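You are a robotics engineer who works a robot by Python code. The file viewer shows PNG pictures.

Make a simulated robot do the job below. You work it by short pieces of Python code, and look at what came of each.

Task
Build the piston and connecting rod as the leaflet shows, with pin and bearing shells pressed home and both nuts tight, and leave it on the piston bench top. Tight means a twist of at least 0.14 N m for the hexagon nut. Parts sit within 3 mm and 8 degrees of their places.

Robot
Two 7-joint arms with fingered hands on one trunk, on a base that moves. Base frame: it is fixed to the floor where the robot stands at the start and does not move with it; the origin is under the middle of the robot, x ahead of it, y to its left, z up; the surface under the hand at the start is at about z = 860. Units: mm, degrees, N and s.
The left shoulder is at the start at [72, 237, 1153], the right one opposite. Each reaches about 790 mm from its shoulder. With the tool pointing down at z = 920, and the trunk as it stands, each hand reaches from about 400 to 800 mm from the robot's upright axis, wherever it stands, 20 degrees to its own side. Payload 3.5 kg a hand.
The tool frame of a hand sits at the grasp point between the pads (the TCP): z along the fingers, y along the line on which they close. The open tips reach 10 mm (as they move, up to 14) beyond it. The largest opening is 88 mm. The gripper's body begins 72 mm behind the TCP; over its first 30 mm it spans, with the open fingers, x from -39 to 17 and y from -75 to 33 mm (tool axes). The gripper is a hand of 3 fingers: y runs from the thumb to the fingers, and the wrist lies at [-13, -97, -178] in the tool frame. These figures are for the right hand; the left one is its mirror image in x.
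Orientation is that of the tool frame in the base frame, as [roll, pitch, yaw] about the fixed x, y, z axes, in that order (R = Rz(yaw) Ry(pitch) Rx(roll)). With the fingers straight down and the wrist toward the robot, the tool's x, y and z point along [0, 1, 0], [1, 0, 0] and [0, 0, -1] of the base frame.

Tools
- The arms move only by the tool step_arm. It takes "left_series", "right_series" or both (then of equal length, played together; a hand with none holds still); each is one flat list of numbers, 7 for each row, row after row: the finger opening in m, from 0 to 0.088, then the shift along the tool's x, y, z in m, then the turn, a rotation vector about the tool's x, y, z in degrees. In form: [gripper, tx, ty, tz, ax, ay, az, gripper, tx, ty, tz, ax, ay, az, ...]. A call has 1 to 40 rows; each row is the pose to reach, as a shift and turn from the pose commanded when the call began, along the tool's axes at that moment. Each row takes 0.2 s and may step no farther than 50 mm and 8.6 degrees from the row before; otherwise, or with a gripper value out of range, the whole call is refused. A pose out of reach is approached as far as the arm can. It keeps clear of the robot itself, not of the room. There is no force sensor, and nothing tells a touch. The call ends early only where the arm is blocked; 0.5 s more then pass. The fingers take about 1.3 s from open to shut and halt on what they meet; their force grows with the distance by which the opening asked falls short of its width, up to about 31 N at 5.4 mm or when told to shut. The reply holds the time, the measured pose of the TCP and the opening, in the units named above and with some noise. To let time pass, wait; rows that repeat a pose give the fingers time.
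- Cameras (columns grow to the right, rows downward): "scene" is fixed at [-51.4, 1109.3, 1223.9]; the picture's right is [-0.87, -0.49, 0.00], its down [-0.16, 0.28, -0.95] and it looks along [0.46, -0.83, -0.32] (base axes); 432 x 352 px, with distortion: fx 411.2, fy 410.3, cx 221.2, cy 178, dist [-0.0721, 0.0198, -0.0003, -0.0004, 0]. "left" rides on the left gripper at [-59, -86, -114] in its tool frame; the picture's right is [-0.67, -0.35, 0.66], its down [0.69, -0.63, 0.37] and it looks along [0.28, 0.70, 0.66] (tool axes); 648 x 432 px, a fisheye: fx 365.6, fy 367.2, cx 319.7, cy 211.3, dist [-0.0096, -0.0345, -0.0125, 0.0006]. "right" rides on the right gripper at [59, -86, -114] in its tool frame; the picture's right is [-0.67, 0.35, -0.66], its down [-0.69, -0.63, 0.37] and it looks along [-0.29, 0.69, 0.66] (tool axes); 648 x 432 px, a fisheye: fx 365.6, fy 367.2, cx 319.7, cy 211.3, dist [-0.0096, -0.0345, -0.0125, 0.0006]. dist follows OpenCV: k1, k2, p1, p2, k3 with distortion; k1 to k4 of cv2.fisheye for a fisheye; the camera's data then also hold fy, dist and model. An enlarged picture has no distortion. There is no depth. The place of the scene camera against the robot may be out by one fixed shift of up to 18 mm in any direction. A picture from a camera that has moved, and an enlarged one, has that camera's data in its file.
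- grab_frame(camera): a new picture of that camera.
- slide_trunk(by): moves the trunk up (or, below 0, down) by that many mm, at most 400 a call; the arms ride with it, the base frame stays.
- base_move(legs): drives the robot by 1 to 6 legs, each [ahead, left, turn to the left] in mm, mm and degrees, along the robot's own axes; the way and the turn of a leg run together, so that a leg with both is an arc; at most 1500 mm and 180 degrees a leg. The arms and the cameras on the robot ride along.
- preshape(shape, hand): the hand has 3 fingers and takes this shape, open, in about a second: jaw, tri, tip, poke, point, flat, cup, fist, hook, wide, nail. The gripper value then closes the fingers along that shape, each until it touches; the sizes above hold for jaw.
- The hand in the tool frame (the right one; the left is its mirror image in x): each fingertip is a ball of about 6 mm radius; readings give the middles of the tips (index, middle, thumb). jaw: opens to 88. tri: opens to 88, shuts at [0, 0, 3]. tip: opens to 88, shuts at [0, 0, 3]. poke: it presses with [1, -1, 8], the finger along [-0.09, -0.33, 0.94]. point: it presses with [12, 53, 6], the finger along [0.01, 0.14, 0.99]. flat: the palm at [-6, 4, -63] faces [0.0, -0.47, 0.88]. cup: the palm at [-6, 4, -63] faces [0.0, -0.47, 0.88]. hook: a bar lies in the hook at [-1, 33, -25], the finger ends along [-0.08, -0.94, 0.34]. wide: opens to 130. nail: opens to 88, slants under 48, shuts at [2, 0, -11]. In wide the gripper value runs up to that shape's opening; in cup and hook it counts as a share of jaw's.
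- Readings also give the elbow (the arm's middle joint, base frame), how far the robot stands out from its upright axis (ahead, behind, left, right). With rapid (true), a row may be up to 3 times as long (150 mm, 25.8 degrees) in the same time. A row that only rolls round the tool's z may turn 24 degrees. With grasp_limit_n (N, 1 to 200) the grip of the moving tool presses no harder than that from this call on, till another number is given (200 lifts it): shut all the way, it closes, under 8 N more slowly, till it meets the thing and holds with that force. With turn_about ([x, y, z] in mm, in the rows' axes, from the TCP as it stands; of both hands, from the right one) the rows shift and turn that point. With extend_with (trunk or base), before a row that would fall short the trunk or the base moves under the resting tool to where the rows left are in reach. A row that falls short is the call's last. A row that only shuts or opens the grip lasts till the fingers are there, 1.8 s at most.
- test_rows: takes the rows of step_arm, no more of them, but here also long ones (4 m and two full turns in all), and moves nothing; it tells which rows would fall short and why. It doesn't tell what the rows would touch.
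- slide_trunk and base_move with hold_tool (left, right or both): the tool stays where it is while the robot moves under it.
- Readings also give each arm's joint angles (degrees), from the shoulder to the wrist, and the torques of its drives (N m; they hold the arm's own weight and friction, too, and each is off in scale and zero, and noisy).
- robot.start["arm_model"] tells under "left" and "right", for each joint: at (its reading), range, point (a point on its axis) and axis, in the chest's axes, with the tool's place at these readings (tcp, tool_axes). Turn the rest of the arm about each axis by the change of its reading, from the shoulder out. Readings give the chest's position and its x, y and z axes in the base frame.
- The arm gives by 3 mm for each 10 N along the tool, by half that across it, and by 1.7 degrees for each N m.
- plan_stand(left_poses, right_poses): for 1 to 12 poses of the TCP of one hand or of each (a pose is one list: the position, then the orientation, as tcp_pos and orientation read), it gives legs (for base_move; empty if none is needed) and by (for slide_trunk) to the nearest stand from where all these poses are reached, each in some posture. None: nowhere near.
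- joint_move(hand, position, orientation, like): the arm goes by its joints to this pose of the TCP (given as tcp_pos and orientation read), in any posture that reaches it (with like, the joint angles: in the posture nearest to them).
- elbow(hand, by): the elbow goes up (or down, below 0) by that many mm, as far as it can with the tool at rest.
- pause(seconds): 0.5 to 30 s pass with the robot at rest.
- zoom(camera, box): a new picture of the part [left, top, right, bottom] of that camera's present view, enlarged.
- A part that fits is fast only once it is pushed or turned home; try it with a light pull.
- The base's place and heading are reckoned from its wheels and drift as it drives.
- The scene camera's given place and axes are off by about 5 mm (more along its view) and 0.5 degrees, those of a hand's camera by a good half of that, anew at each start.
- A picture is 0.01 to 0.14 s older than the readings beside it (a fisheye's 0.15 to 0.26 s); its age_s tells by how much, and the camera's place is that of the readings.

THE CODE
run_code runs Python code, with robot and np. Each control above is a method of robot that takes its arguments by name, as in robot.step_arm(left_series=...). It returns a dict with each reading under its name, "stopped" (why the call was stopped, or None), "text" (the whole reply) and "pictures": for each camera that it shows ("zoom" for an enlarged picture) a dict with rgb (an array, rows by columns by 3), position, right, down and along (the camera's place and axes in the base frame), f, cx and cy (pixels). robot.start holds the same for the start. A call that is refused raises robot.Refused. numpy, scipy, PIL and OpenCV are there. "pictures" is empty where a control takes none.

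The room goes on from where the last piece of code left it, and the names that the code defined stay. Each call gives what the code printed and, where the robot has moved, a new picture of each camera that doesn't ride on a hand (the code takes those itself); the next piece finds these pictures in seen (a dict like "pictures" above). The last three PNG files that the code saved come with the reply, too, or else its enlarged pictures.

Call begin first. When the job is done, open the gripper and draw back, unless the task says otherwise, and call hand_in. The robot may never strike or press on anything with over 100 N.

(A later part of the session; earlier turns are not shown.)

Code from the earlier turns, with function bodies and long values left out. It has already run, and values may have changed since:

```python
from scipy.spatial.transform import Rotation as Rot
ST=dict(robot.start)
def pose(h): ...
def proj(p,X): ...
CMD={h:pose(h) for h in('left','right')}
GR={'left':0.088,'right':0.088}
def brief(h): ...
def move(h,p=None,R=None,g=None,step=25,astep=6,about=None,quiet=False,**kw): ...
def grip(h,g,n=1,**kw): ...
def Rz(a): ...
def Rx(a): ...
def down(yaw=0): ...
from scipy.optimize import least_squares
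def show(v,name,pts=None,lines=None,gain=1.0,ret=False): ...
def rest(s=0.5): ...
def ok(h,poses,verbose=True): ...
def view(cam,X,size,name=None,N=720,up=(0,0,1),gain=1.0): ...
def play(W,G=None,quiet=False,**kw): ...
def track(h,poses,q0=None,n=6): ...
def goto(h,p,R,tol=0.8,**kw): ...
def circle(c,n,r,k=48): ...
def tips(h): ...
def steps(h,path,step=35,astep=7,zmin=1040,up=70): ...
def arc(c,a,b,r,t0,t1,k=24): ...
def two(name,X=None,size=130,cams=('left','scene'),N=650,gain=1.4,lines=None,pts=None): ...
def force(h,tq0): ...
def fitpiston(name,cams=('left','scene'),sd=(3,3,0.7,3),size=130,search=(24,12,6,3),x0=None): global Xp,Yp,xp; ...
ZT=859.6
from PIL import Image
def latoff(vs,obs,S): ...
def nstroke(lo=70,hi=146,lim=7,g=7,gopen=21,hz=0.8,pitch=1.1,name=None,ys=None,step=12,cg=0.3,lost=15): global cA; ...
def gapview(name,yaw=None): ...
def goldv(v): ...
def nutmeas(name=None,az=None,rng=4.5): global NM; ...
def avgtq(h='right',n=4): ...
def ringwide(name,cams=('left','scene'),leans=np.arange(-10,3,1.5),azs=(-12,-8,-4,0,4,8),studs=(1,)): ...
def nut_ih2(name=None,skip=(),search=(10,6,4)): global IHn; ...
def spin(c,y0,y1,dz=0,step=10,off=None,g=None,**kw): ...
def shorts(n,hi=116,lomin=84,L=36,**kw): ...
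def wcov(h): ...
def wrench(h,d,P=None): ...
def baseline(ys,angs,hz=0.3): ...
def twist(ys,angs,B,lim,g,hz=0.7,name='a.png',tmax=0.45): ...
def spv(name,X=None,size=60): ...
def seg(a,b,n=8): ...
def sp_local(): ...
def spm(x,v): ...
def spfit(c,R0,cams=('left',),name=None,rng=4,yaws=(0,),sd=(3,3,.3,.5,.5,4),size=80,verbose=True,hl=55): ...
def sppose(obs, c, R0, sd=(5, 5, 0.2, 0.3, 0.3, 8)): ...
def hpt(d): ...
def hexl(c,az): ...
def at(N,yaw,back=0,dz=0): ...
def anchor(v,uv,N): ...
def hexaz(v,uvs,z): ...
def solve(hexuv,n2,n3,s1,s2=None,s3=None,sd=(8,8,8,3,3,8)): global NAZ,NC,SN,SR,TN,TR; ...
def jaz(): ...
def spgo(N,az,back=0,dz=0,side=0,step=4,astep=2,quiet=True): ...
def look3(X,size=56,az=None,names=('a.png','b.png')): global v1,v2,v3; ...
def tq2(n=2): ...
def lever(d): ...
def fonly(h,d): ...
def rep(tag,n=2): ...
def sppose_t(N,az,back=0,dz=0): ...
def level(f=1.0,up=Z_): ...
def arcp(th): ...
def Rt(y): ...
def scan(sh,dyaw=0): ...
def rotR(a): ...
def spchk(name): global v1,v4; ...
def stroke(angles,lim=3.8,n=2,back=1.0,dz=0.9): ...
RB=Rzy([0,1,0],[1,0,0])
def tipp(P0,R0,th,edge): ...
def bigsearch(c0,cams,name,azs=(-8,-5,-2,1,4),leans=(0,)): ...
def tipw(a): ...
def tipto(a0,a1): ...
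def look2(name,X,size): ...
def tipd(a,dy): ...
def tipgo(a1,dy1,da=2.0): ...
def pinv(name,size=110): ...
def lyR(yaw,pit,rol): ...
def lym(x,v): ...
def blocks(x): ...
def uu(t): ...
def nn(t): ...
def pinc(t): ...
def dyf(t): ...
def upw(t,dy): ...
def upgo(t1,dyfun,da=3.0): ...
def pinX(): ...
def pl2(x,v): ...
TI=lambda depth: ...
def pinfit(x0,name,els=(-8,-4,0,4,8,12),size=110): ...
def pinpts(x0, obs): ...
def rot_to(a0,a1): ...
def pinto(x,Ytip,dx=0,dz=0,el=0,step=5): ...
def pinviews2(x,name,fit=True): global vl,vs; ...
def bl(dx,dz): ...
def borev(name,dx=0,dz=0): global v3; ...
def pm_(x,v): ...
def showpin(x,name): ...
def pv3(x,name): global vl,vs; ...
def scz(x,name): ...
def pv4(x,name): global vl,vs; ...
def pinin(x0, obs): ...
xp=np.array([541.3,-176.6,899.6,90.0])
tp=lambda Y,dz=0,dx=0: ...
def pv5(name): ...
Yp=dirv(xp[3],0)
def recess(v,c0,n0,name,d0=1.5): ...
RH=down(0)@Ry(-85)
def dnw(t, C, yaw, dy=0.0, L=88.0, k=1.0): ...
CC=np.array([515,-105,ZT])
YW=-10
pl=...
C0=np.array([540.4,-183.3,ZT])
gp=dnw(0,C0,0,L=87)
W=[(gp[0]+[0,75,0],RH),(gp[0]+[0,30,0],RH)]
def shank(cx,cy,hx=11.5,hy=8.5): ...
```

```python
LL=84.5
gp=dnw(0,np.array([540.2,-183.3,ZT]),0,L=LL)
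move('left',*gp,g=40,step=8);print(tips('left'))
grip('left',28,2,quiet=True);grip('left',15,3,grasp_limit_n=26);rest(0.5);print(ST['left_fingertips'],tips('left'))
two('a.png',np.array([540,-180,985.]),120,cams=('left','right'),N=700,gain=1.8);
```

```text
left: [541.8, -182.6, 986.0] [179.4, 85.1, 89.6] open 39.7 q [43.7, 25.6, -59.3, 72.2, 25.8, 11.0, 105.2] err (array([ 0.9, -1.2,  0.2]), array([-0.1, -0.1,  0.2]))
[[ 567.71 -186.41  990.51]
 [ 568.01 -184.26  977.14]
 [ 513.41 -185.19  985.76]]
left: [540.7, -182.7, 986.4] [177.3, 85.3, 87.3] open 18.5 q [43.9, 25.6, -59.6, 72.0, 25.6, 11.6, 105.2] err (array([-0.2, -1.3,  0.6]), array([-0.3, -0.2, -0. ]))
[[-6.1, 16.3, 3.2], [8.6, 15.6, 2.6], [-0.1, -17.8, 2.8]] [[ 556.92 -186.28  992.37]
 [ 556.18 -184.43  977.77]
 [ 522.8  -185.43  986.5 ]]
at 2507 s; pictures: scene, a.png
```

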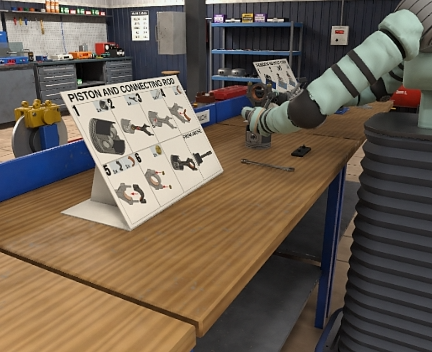

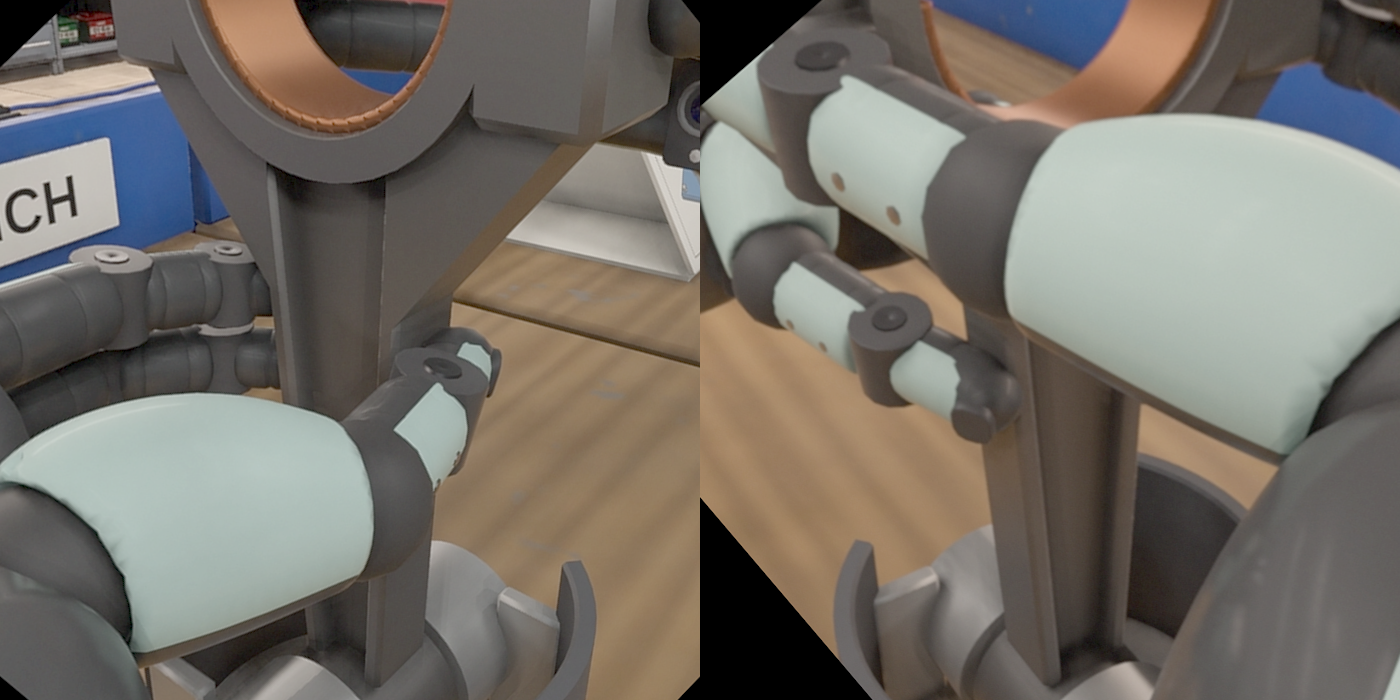

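```python
grip('left',11.5,2);print(ST['left_fingertips'])
grip('right',96,2,quiet=True);grip('right',118,2)
p,R=CMD['right']
W=[(p-R[:,2]*45+[0,0,5],R),(np.array([520,-330,1070.]),Rx(-25)@RB),(np.array([470,-440,1110.]),Rx(-55)@RB),(np.array([430,-500,1130.]),down(0))]
if ok('right',W): steps('right',W,step=25,astep=7,zmin=0)
rest(0.5)
two('a.png',np.array([540,-183,975.]),260,cams=('right','scene'),N=700,gain=1.6);print(brief('left'),ST['left_fingertips'])
```

```text
left: [540.5, -182.7, 987.0] [179.3, 85.2, 89.2] open 18.5 q [43.8, 25.6, -59.6, 72.1, 25.7, 11.4, 105.3] err (array([-0.4, -1.3,  1.2]), array([-0.2, -0.1, -0.1]))
[[-4.6, 16.6, 3.1], [8.6, 15.6, 2.6], [-0.1, -17.8, 2.8]]
right: [539.8, -186.7, 1043.4] [-1.1, -80.7, -91.5] open 117.8 q [30.7, 33.9, -40.8, 81.8, -8.7, 22.2, 137.6] err (array([ 1.3, -1.8,  0.4]), array([-0.2, -0.2, -0.3]))
right hand would fall short: row 8, 9, 10 (row 8: joint 3, 7 at its end (1 is at the shoulder); short by 17.0 mm and 8.0 degrees; another posture of the arm reaches the last pose; with extend_with the robot looks for a place from which the rows are in reach)
left: [541.6, -182.8, 988.0] [177.6, 85.3, 87.6] open 18.2 q [43.9, 25.5, -59.5, 71.9, 25.6, 11.5, 105.2] [[-1.7, 16.2, 3.3], [9.2, 15.3, 3.3], [1.1, -17.3, 2.5]]
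at 2511 s; pictures: scene, a.png
```

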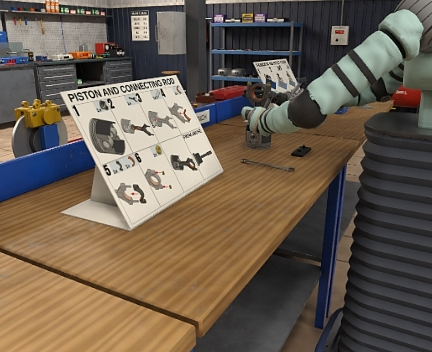

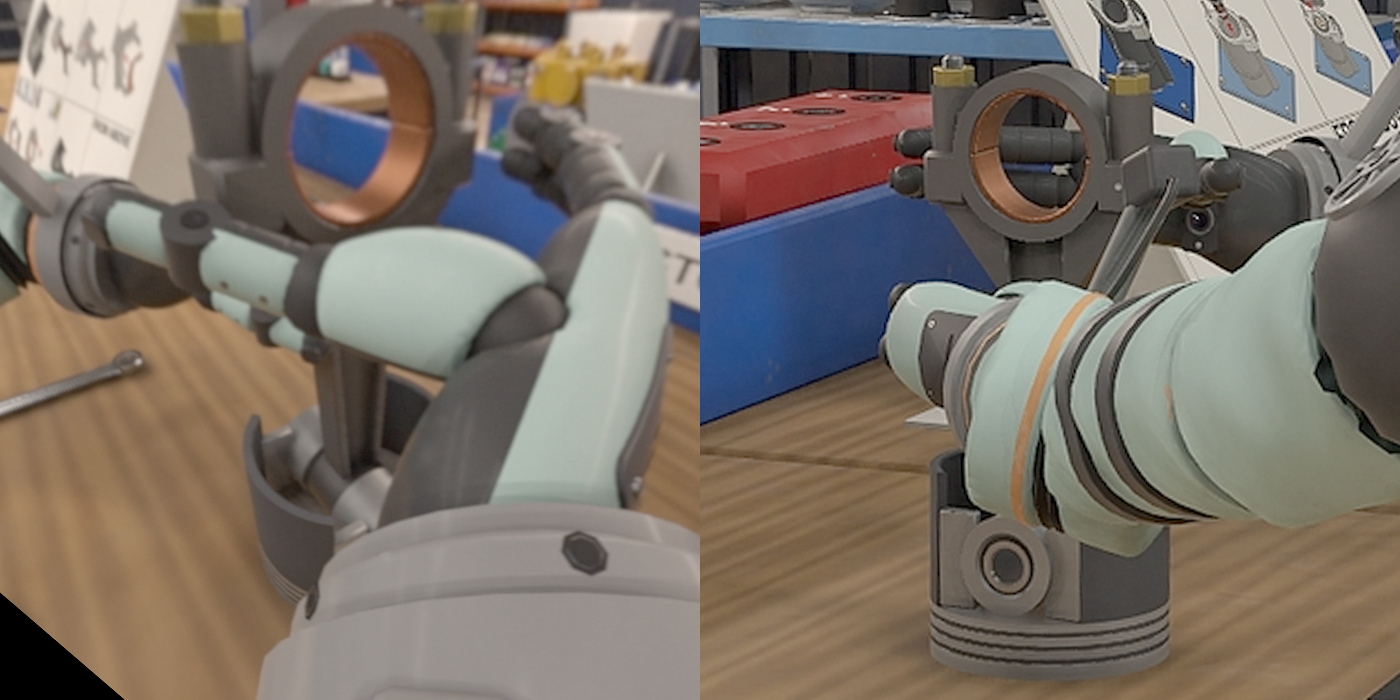

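```python
p,R=CMD['right']
W=[(p-R[:,2]*40+[0,0,6],R),(np.array([540,-290,1060.]),Rx(-10)@RB)]
if ok('right',W): steps('right',W,step=25,astep=7,zmin=0)
for W in ([(np.array([520,-380,1090.]),Rx(-40)@RB),(np.array([500,-470,1100.]),Rx(-60)@RB)],
          [(np.array([530,-400,1080.]),Rz(10)@Rx(-35)@RB),(np.array([500,-500,1080.]),Rz(20)@Rx(-50)@RB)],
          [(np.array([530,-400,1080.]),Rx(-25)@RB),(np.array([510,-520,1070.]),Rx(-40)@RB)]):
    print(ok('right',W));track('right',W)
```

```text
right: [536.6, -225.4, 1043.0] [-1.1, -80.6, -91.3] open 117.8 q [29.5, 38.7, -40.2, 81.8, -8.1, 26.9, 137.5] (array([-0.3, -1.1,  0.6]), array([-0.1, -0.2, -0.1])) [184.8, -526.9, 1061.3]
right: [541.7, -290.7, 1060.1] [179.4, -79.9, 90.5] open 117.8 q [40.7, 60.0, -53.8, 88.3, -10.3, 22.6, 148.3] (array([ 1.7, -0.7,  0.1]), array([-0.1, -0.1, -0.1])) [196.7, -594.2, 1159.3]
True
   right [ 520. -380. 1090.] [  93.   81. -116.   99.   18.   17.  130.] 0.0 elbow [ 199. -613. 1352.] wrist [ 423. -524. 1195.]
   right [ 500. -470. 1100.] [ 119.   84. -145.  100.  -10.   17.  149.] 0.001 elbow [ 170. -608. 1411.] wrist [ 403. -570. 1248.]
True
   right [ 530. -400. 1080.] [  79.   77. -102.   82.   -2.   41.  132.] 0.0 elbow [ 213. -612. 1309.] wrist [ 461. -567. 1172.]
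   right [ 500. -500. 1080.] [ 75.  83. -96.  73. -29.  61. 126.] 0.0 elbow [ 185. -630. 1314.] wrist [ 451. -650. 1208.]
True
   right [ 530. -400. 1080.] [ 69.  79. -94.  88.  16.  34. 126.] 0.0 elbow [ 193. -627. 1290.] wrist [ 433. -567. 1144.]
   right [ 510. -520. 1070.] [ 72.  87. -99.  79.  -6.  44. 130.] 0.0 elbow [ 162. -641. 1313.] wrist [ 413. -664. 1175.]
at 2513 s; pictures: scene
```

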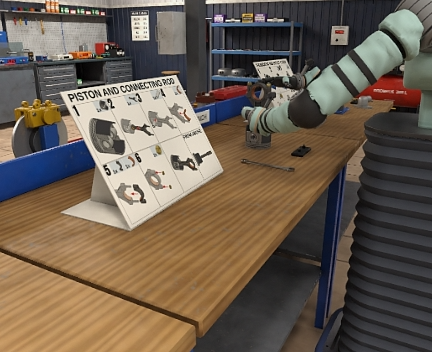

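```python
W=[(np.array([520,-370,1085.]),Rx(-35)@RB),(np.array([500,-455,1095.]),Rx(-52)@RB)]
GR['right']=0.06
if ok('right',W): steps('right',W,step=30,astep=7,zmin=0)
rest(0.5)
v1=view('right',np.array([540,-219,900.]),60,None,N=700);v2=view('right',np.array([520,-200,930.]),420,None,N=700)
Image.fromarray(np.hstack([show(v,None,gain=1.8,ret=True) for v in(v1,v2)])).save('a.png')
```

```text
right: [522.1, -369.6, 1084.9] [179.3, -55.1, 90.6] open 61.5 q [67.4, 82.3, -84.4, 99.2, -16.1, 17.4, 159.0] (array([ 2.1,  0.4, -0.1]), array([ 0.1, -0.4,  0. ])) [180.9, -629.5, 1294.9]
right: [499.2, -455.2, 1094.6] [179.8, -38.0, 90.2] open 61.4 q [96.8, 90.9, -117.6, 100.3, -25.4, 21.2, 160.4] (array([-0.8, -0.2, -0.4]), array([ 0. , -0.2,  0.1])) [153.0, -631.7, 1364.8]
at 2517 s; pictures: scene, a.png
```

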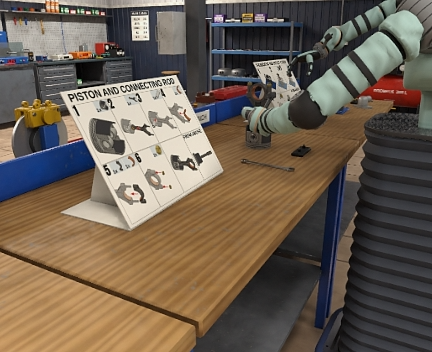

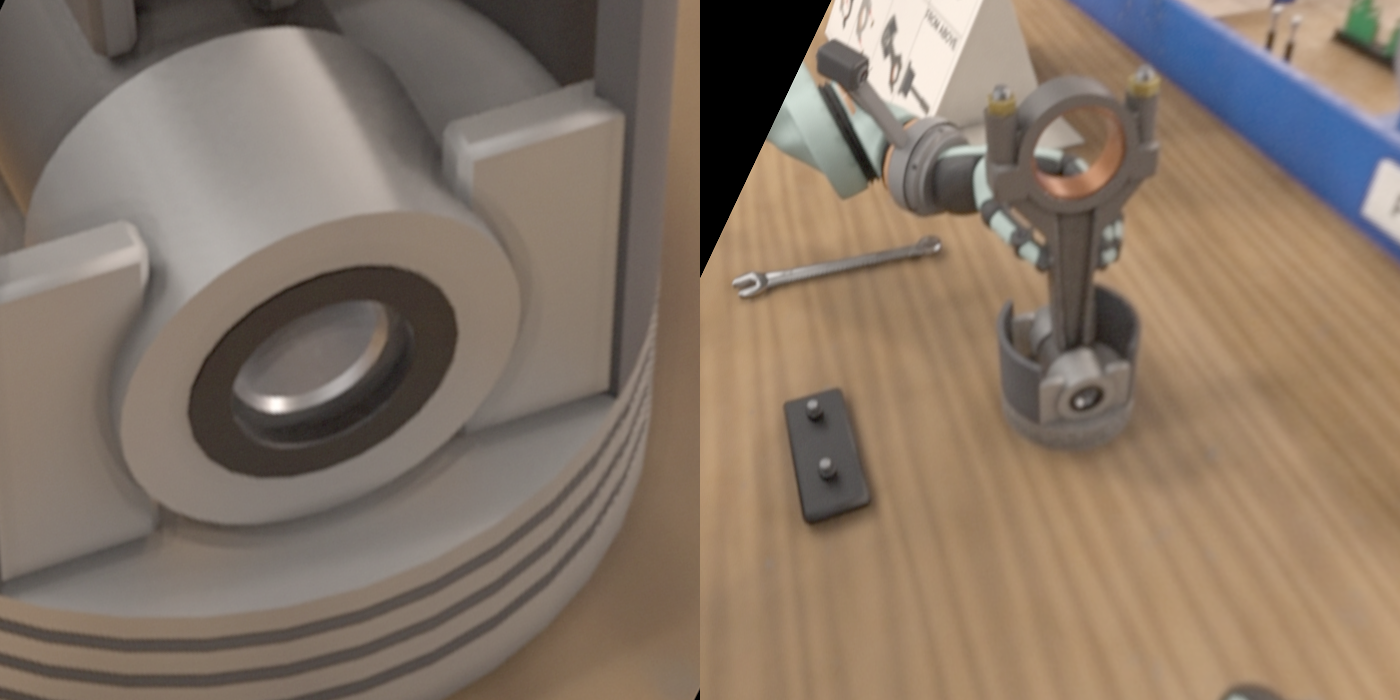

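```python
p,R=CMD['left']
st=dnw(0,CC,YW,0,L=LL)
W=[(p+[0,0,7],R),(st[0]+[0,0,7],st[1]),(st[0]+[0,0,0.5],st[1])]
full=W+[dnw(t,CC,YW,0.12*t,L=LL,k=0.92) for t in(20,40,60,80,99)]
if ok('left',full):
    tql=np.array(ST['left_joint torques'])
    move('left',*W[0],step=2);print(force('left',tql),ST['left_fingertips'])
    if abs(ST['left_opening']-18.3)<3:
        move('left',*W[1],step=10,astep=2);move('left',*W[2],step=2);rest(0.5);print(ST['left_fingertips'])
two('a.png',CC+[0,0,110],260,cams=('right','scene'),N=700,gain=1.6)
vs_=fitpiston('b.png',('scene','right','left'),x0=np.r_[CC[:2],899.8,90+YW],sd=(2,2,0.3,2));print(xp)
```

```text
left: [541.1, -182.5, 990.6] [-178.2, 84.9, 91.9] open 18.2 q [43.5, 26.1, -58.5, 74.0, 24.5, 9.3, 107.2] err (array([ 0.2, -1.1, -2.2]), array([0.1, 0.2, 0.1]))
[-2.45  0.75 10.77] [[-3.6, 14.6, 3.4], [10.0, 17.5, 2.9], [6.3, -16.5, 2.3]]
left: [516.7, -104.2, 991.6] [-179.2, 84.9, 80.8] open 14.4 q [50.8, 42.0, -74.5, 76.7, 20.1, 29.5, 114.2] err (array([ 0.7, -0.9, -1.2]), array([0.1, 0.1, 0. ]))
left: [516.3, -104.4, 987.0] [179.1, 85.0, 79.1] open 14.4 q [50.4, 41.1, -74.5, 75.2, 19.6, 30.8, 113.5] err (array([ 0.3, -1.1,  0.7]), array([-0. , -0.1, -0. ]))
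[[-5.0, 13.5, 2.3], [9.1, 14.7, 3.1], [0.3, -18.2, 2.7]]
fit [ 519.47 -104.11  900.08   83.29] inl 0.86
[ 519.47 -104.11  900.08   83.29]
at 2522 s; pictures: scene, a.png, b.png
```

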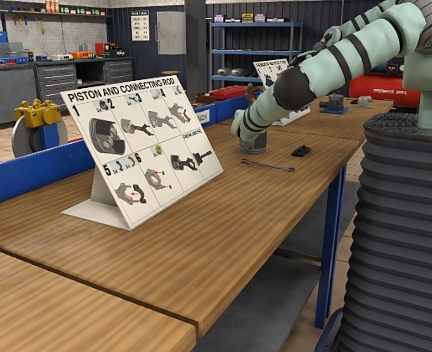

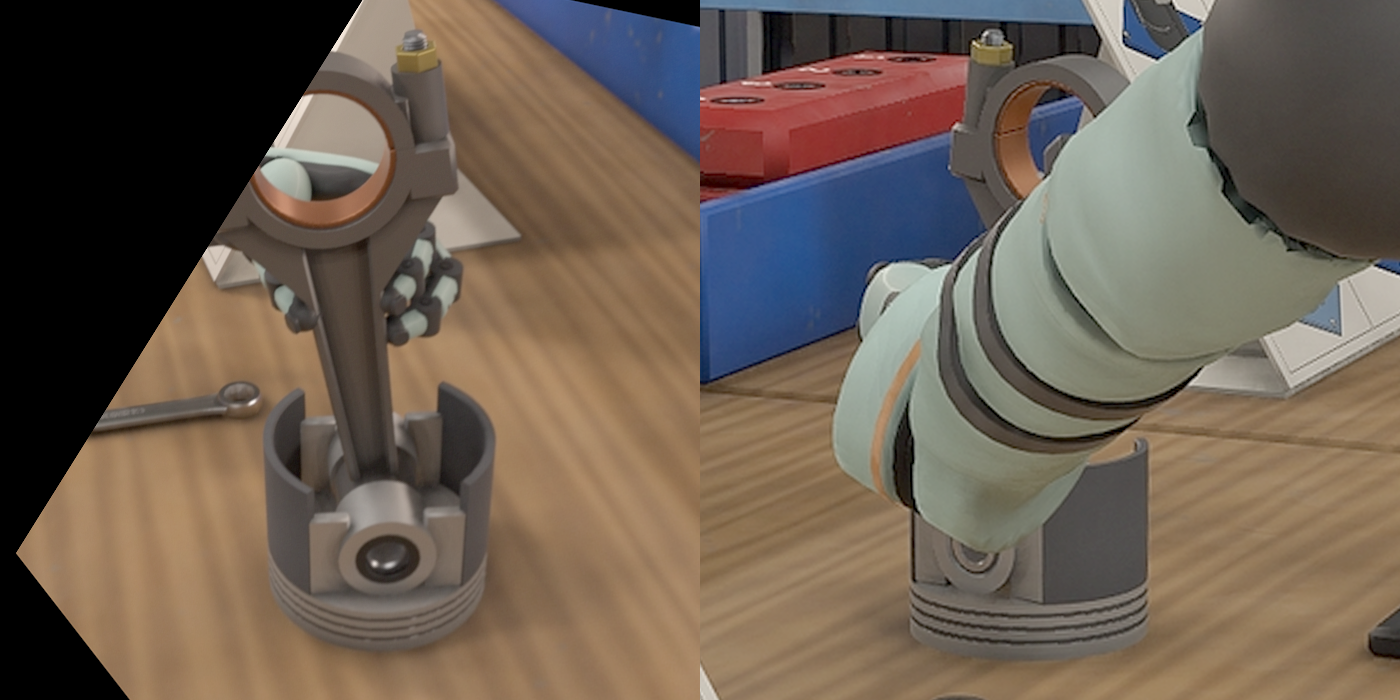

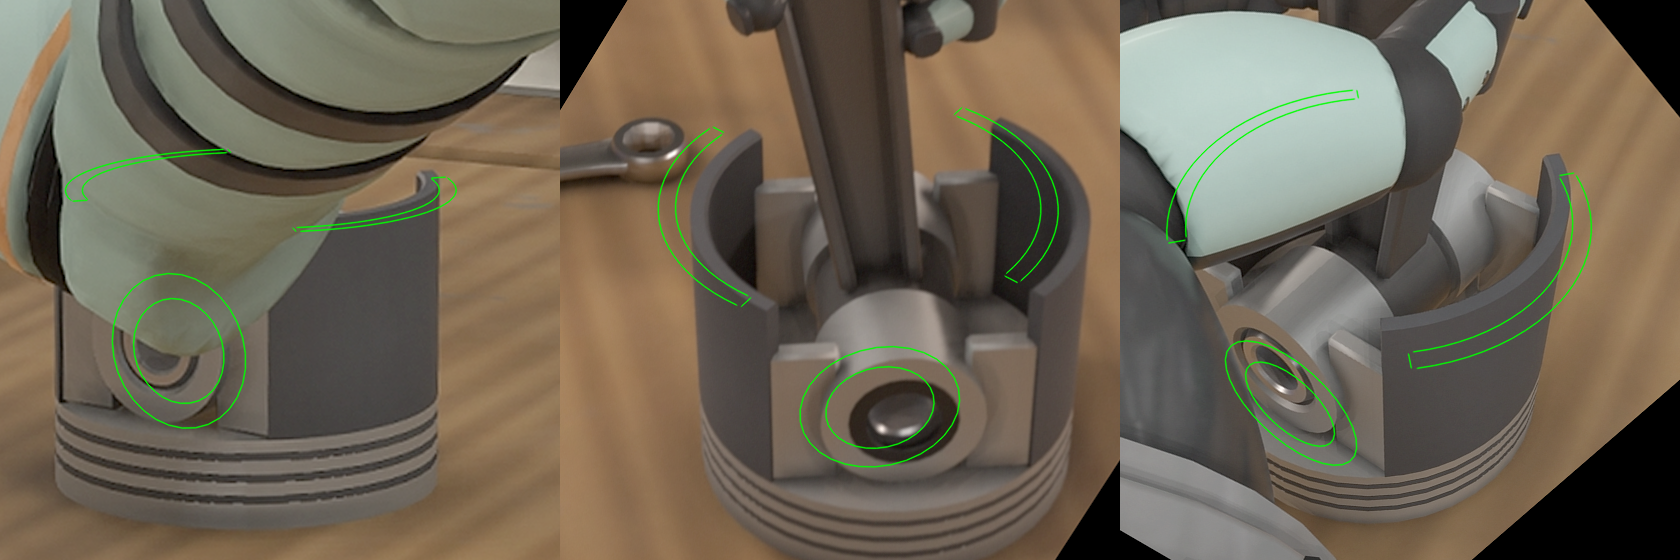

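```python
vs_=fitpiston('b.png',('right','left'),x0=np.r_[526,-108,899.8,83],sd=(2,2,0.3,2));print(xp)
vs_=fitpiston('b.png',('right','left'),sd=(2,2,0.3,2));print(xp,tips('left'))
two('a.png',np.array([518,-105,1020.]),160,cams=('left','right'),N=700,gain=1.7);
```

```text
fit [ 525.62 -110.11  900.71   80.13] inl 0.6
[ 525.62 -110.11  900.71   80.13]
fit [ 525.65 -110.09  900.71   80.1 ] inl 0.61
[ 525.65 -110.09  900.71   80.1 ] [[ 529.37 -109.92  992.32]
 [ 530.76 -109.76  978.21]
 [ 498.22 -104.36  986.69]]
at 2522 s; pictures: b.png, a.png
```

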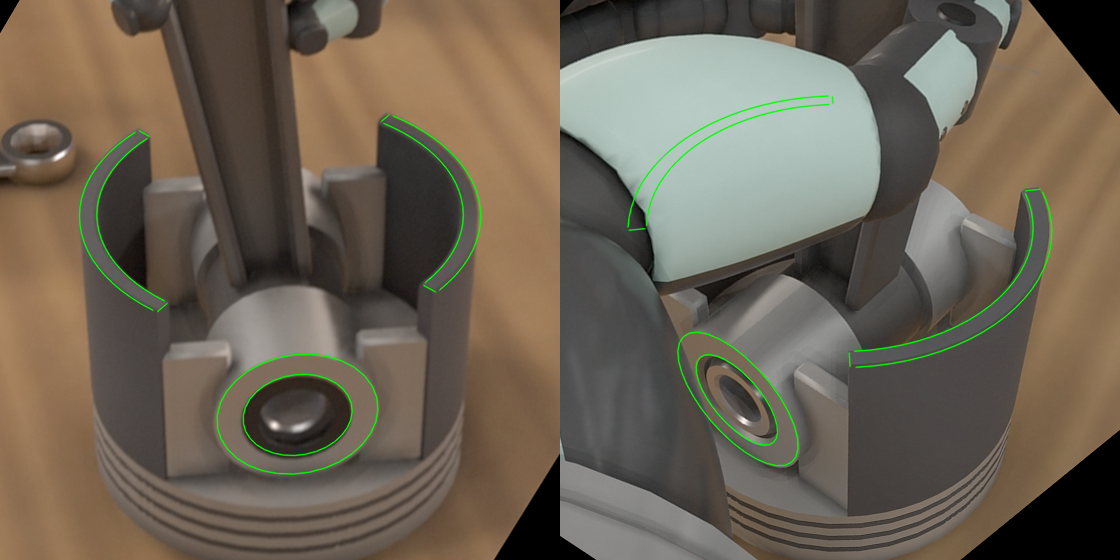

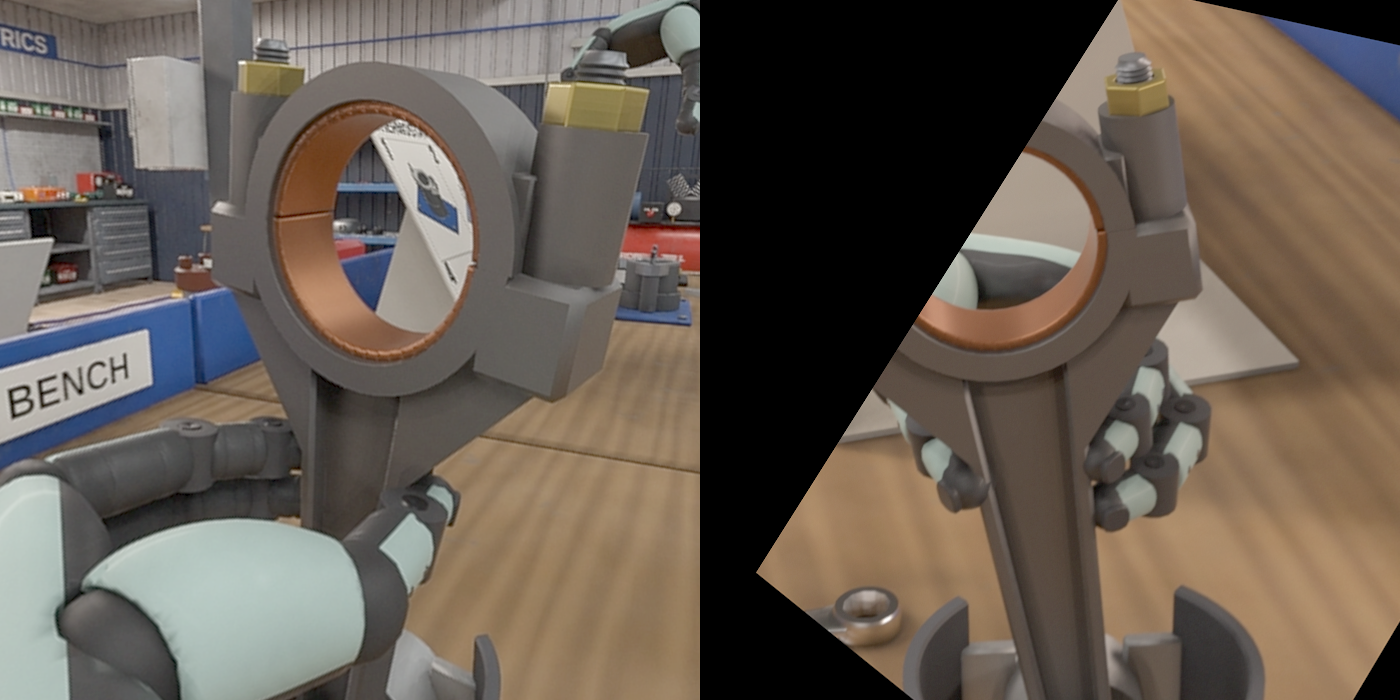

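```python
CC=np.array([525.6,-110.1,ZT]);YW=-9.9
def dnw(t,C,yaw,dy=0.0,L=LL,k=0.92,dx=0.0):
    Qy=Rz(yaw);M=np.diag([1,-1,1.]);p=C+Qy@(M@(np.array([dx,44,0])+pinc(t)+L*uu(t)+np.array([0,dy,0])))
    Rr=Qy@Rx(t*k)@RH
    return p-Rr@np.array([1.5,-1.5,1.5]),Rr
st=dnw(0,CC,YW)
print(st[0]-CMD['left'][0])
if ok('left',[st]+[dnw(t,CC,YW,0.12*t) for t in(20,40,60,80,99)]):
    move('left',*st,step=3);rest(0.6)
vs_=fitpiston('b.png',('right','left'),sd=(2,2,0.3,2));tt=tips('left');print(xp,(tt[0]+tt[1])/4+tt[2]/2,ST['left_fingertips'])
v2=view('right',CC+[0,0,100],240,None,N=700);show(v2,'a.png',gain=1.6,lines=[np.array([xp[:3],xp[:3]+[0,0,150]])-Yp*9.3])
```

```text
[11.3  -5.73 -0.54]
left: [527.0, -109.5, 987.2] [172.3, 85.1, 72.2] open 15.4 q [52.1, 39.1, -75.4, 71.3, 18.9, 32.6, 114.2] err (array([-0.3, -0.5,  1.5]), array([-0.3, -0.6, -0.2]))
fit [ 525.03 -110.11  900.27   80.34] inl 0.64
[ 525.03 -110.11  900.27   80.34] [ 527.59 -112.62  985.64] [[-1.8, 15.2, 3.2], [10.1, 15.3, 2.7], [-1.9, -16.0, 2.5]]
at 2524 s; pictures: scene, b.png, a.png
```

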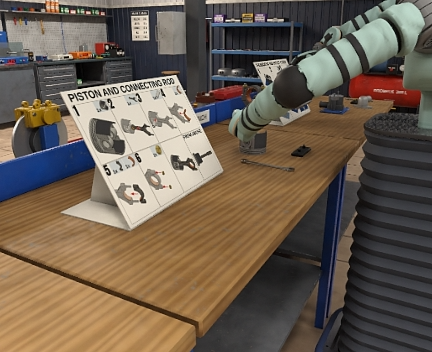

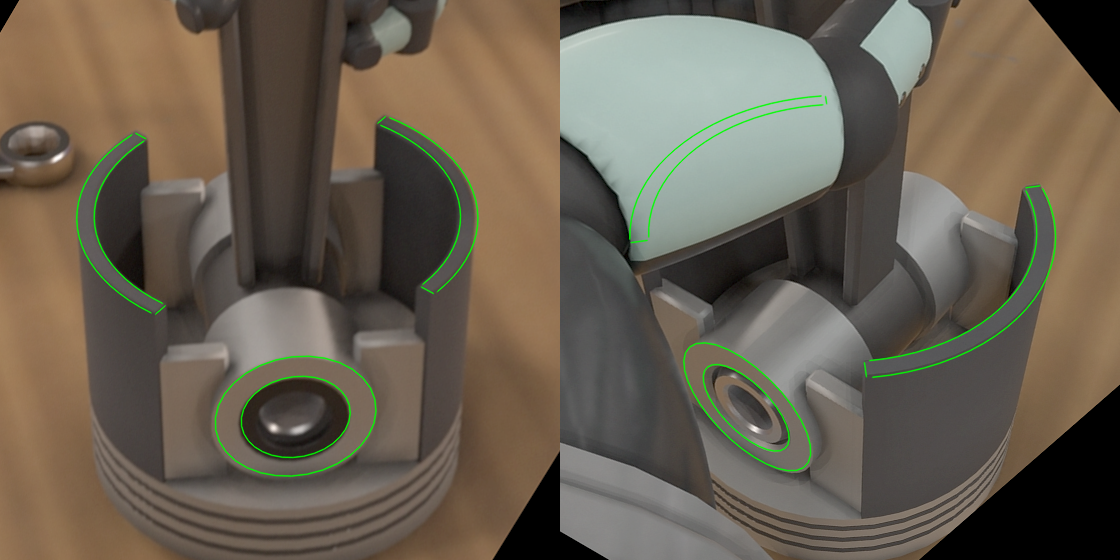

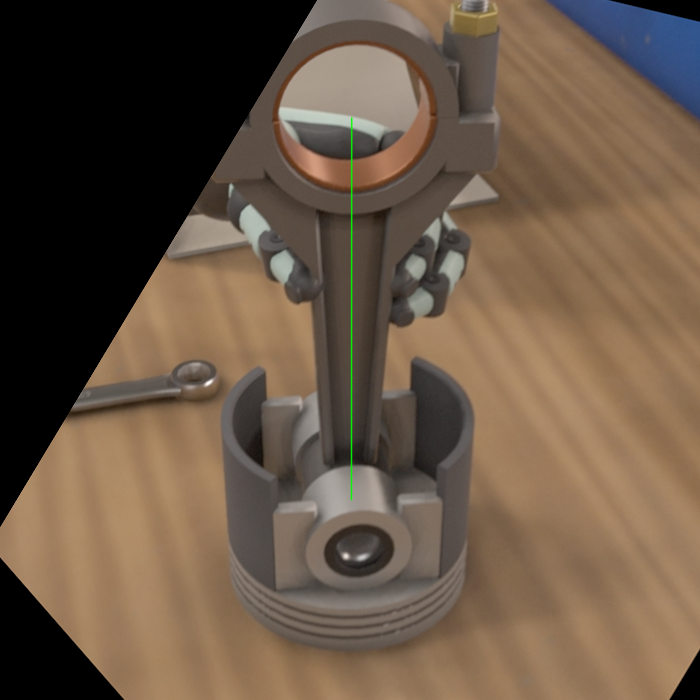

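```python
DS=[0.0]
def dngo(t1,da=3.0):
    n=int(np.ceil(abs(t1-DS[0])/da));ts=[DS[0]+(t1-DS[0])*k/n for k in range(1,n+1)]
    W=[dnw(t,CC,YW,0.12*t) for t in ts]
    if not ok('left',W): return None
    r=play({'left':W},{'left':[GR['left']]*len(W)});DS[0]=t1;return r
def dnv(name,size=280):
    t=DS[0];X=CC+Rz(YW)@(np.diag([1,-1,1.])@(np.array([0,44+0.12*t,0])+pinc(t)+55*uu(t)))
    return two(name,X,size,cams=('right','scene'),N=700,gain=1.6)
dngo(40);rest(0.5);print(ST['left_fingertips']);dnv('a.png');
```

```text
left: [509.9, -207.6, 986.3] [179.0, 48.0, 79.3] open 15.4 q [73.8, 33.8, -89.7, 87.2, 31.4, -20.1, 125.6] err (array([-0.4, -1.1,  0.6]), array([ 0.1, -0.7, -0.1]))
[[-9.0, 11.6, 3.5], [8.1, 16.3, 3.9], [-2.6, -18.3, 3.0]]
at 2528 s; pictures: scene, a.png
```

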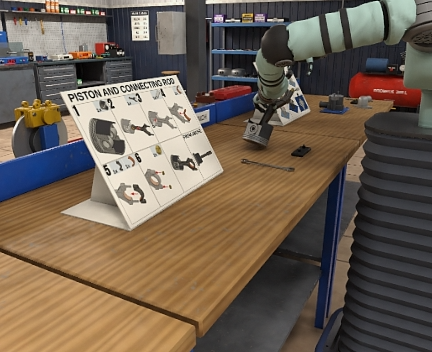

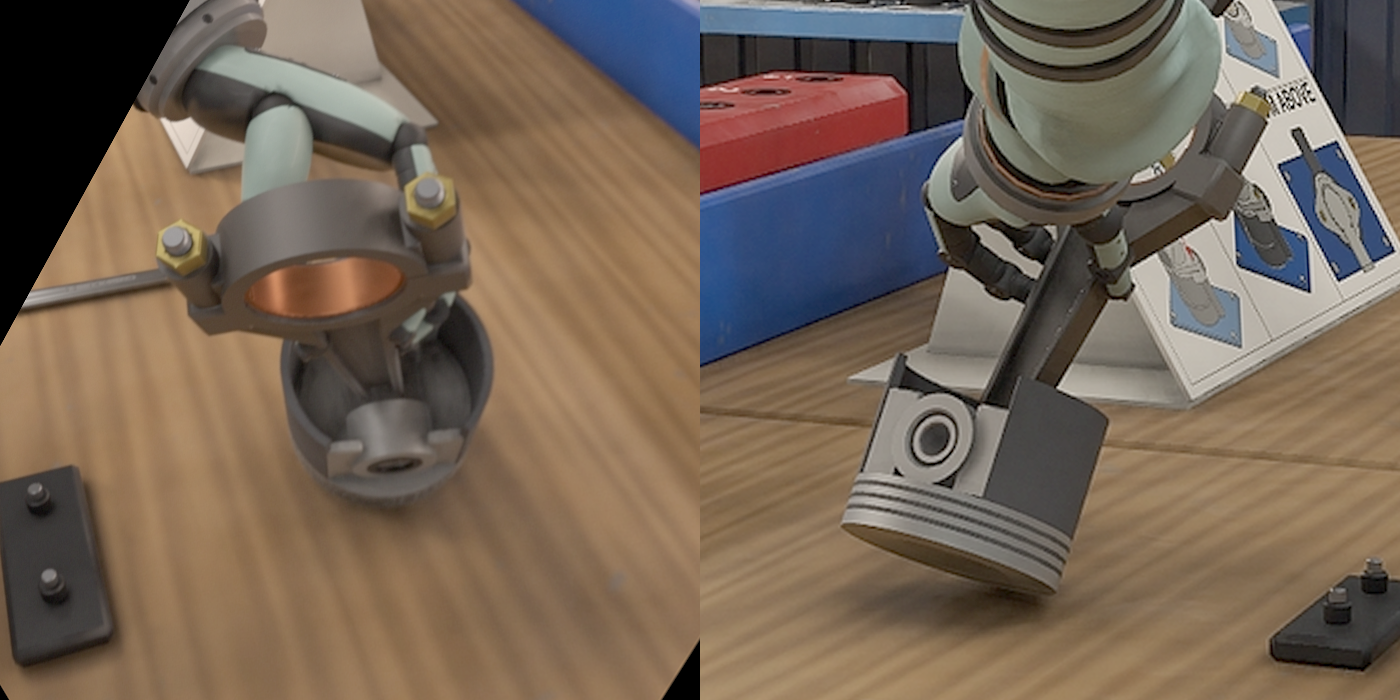

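```python
def model_lines(t,dy):
    Qy=Rz(YW);M=np.diag([1,-1,1.]);f=lambda q:CC+Qy@(M@(np.array([0,44+dy,0])+q))
    tp_=t+2.5*np.clip((t-10)/20,0,1);pc=pinc(t);u=Qy@M@uu(t);n=Qy@M@nn(t);up=Qy@M@uu(tp_);npp=Qy@M@nn(tp_);P=f(pc)
    return [(circle(P-up*40,up,44),0),(circle(P+npp*35.7,npp,18),0),(circle(P+u*149.5+n*10.5,n,31.5),1),(circle(P+u*149.5-n*10.5,n,31.5),1),(np.array([P,P+u*149.5]),1)]
X=CMD['left'][0]
two('a.png',X+[0,15,-20],250,cams=('right','scene'),N=700,gain=1.6,lines=lambda v:model_lines(40,4.8))
two('b.png',X,120,cams=('left','scene'),N=700,gain=1.8,pts=tips('left'));print(tips('left'))
```

```text
[[ 519.78 -218.    990.75]
 [ 526.47 -207.86  977.82]
 [ 491.19 -208.23  986.05]]
at 2528 s; pictures: a.png, b.png
```

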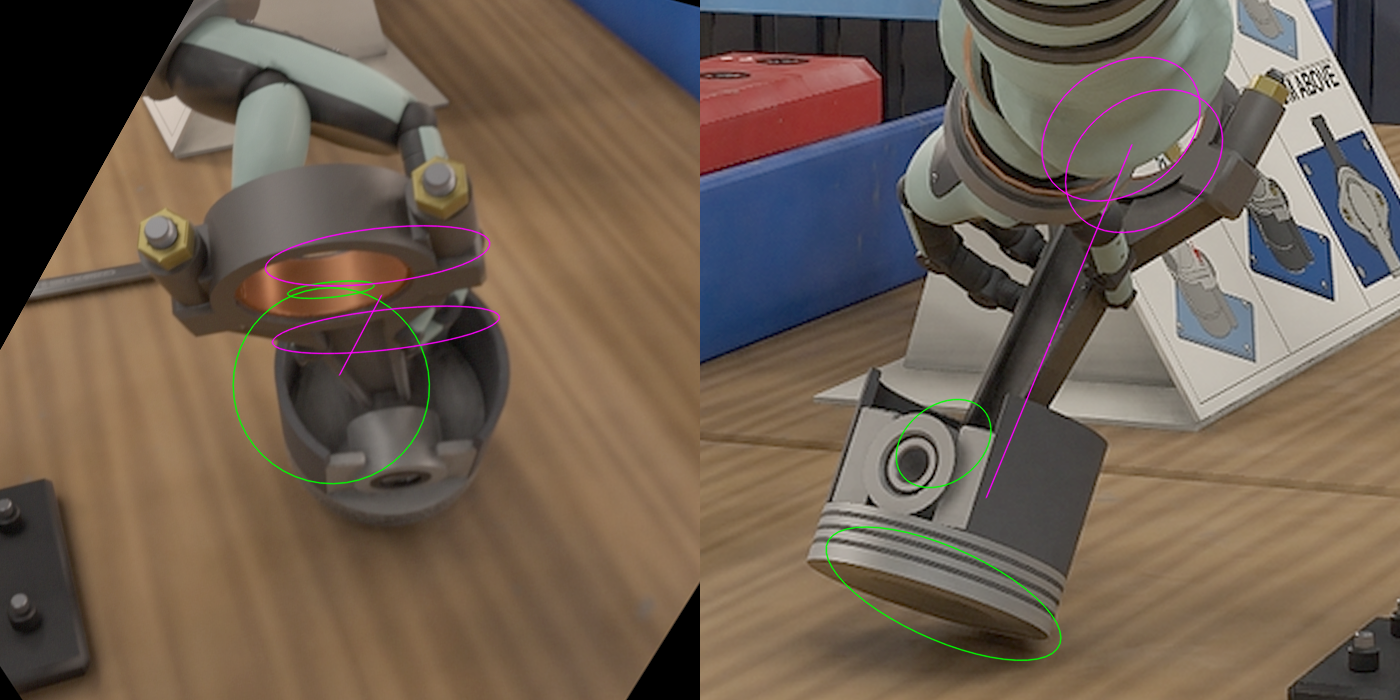

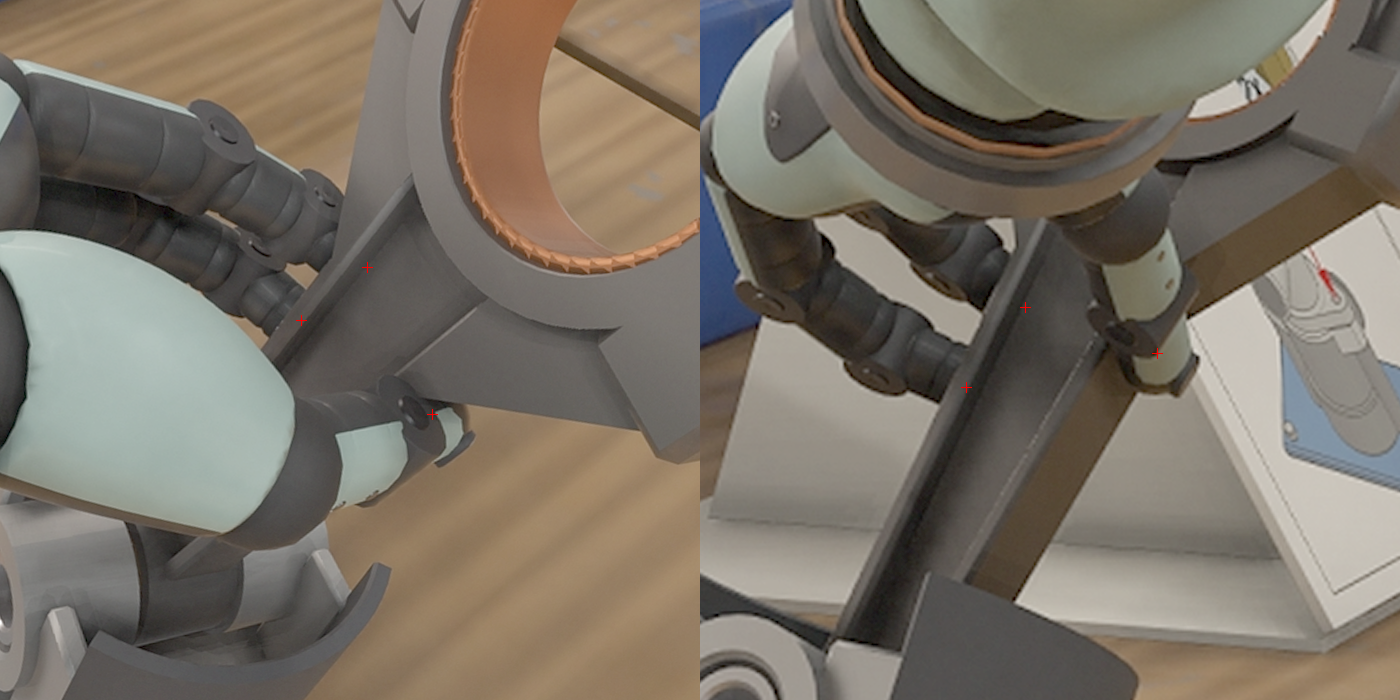

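```python
def pisF(y):  # pin centre, rotation (cols: side, pin axis toward entry, axis crown->skirt)
    return y[:3],Rot.from_rotvec(y[3:6],degrees=True).as_matrix()
def pis3(y,v):
    P,R=pisF(y);X,Y,Z=R.T;o=v['position'];L=[]
    for s in v.get('sides',(0,180)):
        L+=[arc(P+Z*31.1,X,Y,45.2,s-47,s+47)]
    f=np.sign((o-P)@Y)
    if v.get('face',True): L+=[arc(P+Y*f*35.7,X,Z,18,0,360,32),arc(P+Y*f*35.7,X,Z,12.2,0,360,32)]
    if v.get('crown'): L+=[arc(P-Z*40,X,Y,44.6,0,360,48)]
    return L
def ptsfit(y0,obs,frame):
    def f(y):
        P,R=frame(y);r=[]
        for v,uv,q in obs: r+=list((proj(v,np.array([P+R@np.array(q)]))[0]-uv)/(v['f']/np.linalg.norm(P-v['position'])))
        return r
    s=least_squares(f,y0);print(np.round(s.fun,1));return s.x
vr_,vs__=two('a.png',np.array([528,-165,915.]),150,cams=('right','scene'),N=700,gain=1.7)
vl_,vr2=two('b.png',np.array([495,-250,1030.]),150,cams=('left','right'),N=700,gain=1.7)
```

```text
at 2528 s; pictures: a.png, b.png
```

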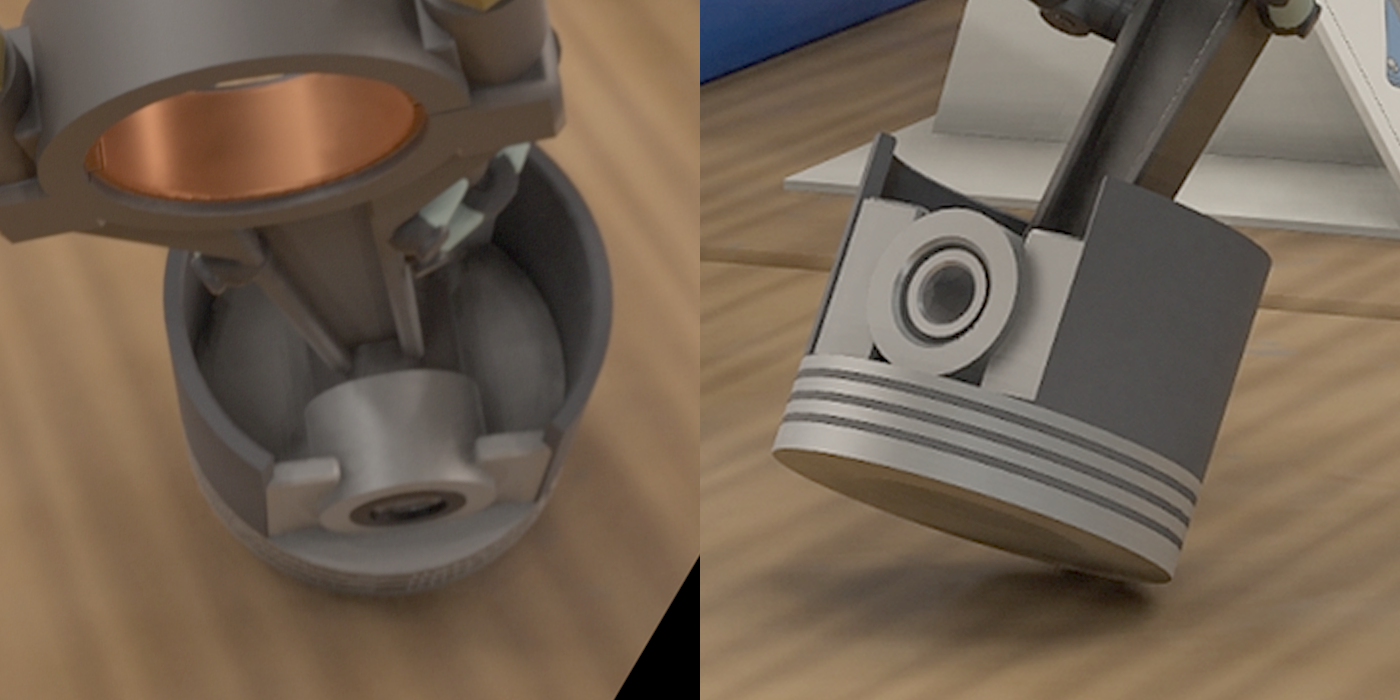

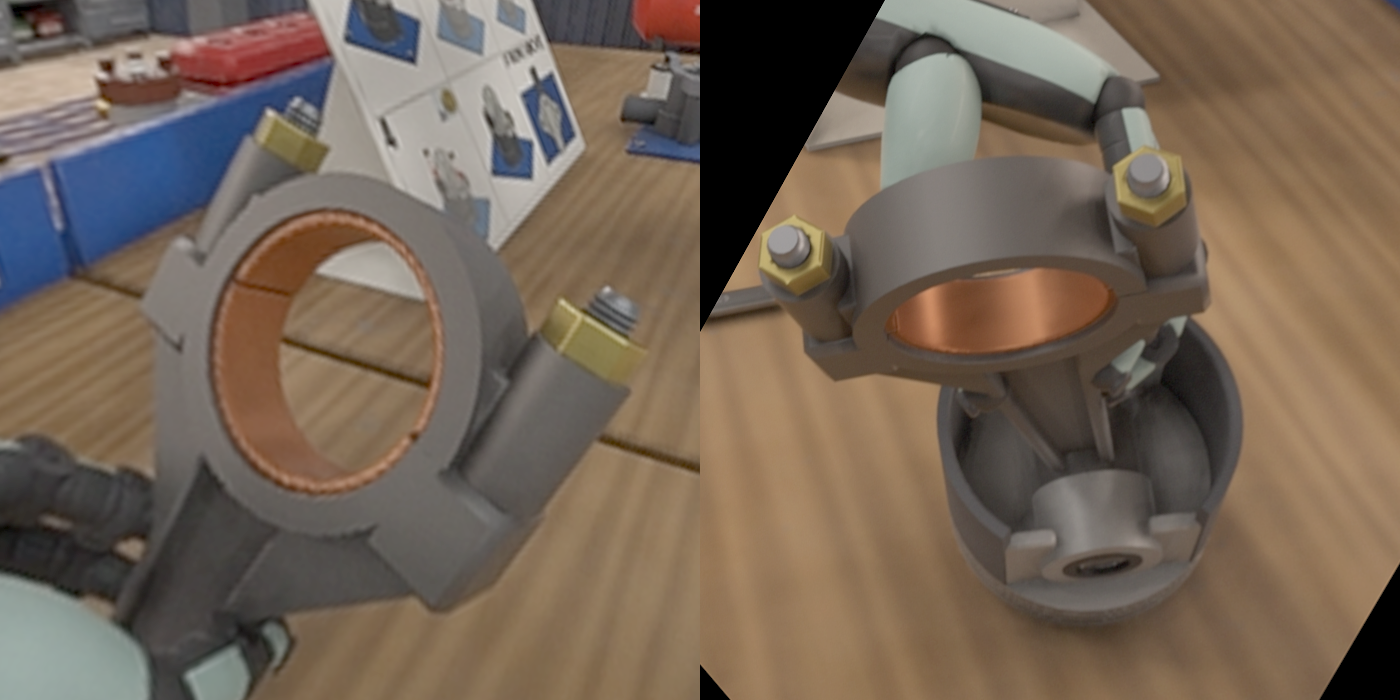

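```python
y0=np.r_[530,-170,915,Rot.from_matrix(Rz(YW)@Rx(30)).as_rotvec(degrees=True)]
yP=ptsfit(y0,[(vr_,(408,508),(0,-36,0)),(vs__,(244,292),(0,36,0)),(vs__,(274,516),(0,0,-40)),(vr_,(268,465),(-28.8,-32.4,31.1)),(vr_,(552,432),(28.8,-32.4,31.1)),(vs__,(403,181),(-30,33.7,31.1)),(vs__,(180,135),(30,33.7,31.1))],pisF)
y0=np.r_[495,-245,1035,Rot.from_matrix(Rz(YW)@Rx(30)).as_rotvec(degrees=True)]
yB=ptsfit(y0,[(vl_,(326,352),(0,10.5,0)),(vr2,(300,310),(0,-10.5,0)),(vr2,(88,243),(-36,0,36)),(vr2,(447,175),(36,0,36)),(vl_,(303,103),(36,0,36)),(vl_,(617,297),(-36,0,36))],pisF)
P,RP=pisF(yP);B,RBb=pisF(yB)
print('piston',P,'\n',RP,'\nbig',B,'\n',RBb,'\nlen',np.linalg.norm(B-P),(B-P)/np.linalg.norm(B-P))
u=(B-P)/np.linalg.norm(B-P);print('phi',np.degrees(np.arcsin(u@RP[:,0])),'tilt',np.degrees(np.arcsin(u@RP[:,1])),'piston tip angle',np.degrees(np.arccos(RP[2,2])),'rod',np.degrees(np.arccos(u[2])))
t,R=pose('left');print('rod dir in tool',R.T@u,'tips along rod',[(q-P)@u for q in tips('left')],'depth',[(q-P)@RBb[:,1] for q in tips('left')])
```

```text
[-0.3  0.5 -0.6  0.1 -0.1  0.1 -0.9  0.3  0.9 -0.5  0.6 -0.4 -0.3  0. ]
[-4.   0.   0.1  2.  -1.1  0.8 -0.3 -0.5  0.4  0.4  1.4 -1.5]
piston [ 534.3  -168.21  915.83] 
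 [[ 0.98  0.16 -0.13]
 [-0.21  0.88 -0.43]
 [ 0.05  0.45  0.89]] 
big [ 487.7  -233.37 1040.13] 
 [[ 0.95  0.11 -0.3 ]
 [-0.25  0.84 -0.49]
 [ 0.2   0.53  0.82]] 
len 147.8750096350469 [-0.32 -0.44  0.84]
phi -10.277481591267716 tilt -3.676420191914278 piston tip angle 26.67534058785004 rod 32.805339082031004
rod dir in tool [-0.95 -0.23 -0.2 ] tips along rod [np.float64(89.49082294875011), np.float64(72.04786066216934), np.float64(90.24570207220695)] depth [np.float64(-3.245277637652462), np.float64(-0.9226904672094837), np.float64(-0.8009229115163121)]
at 2528 s; pictures: none, as the robot has not moved
```

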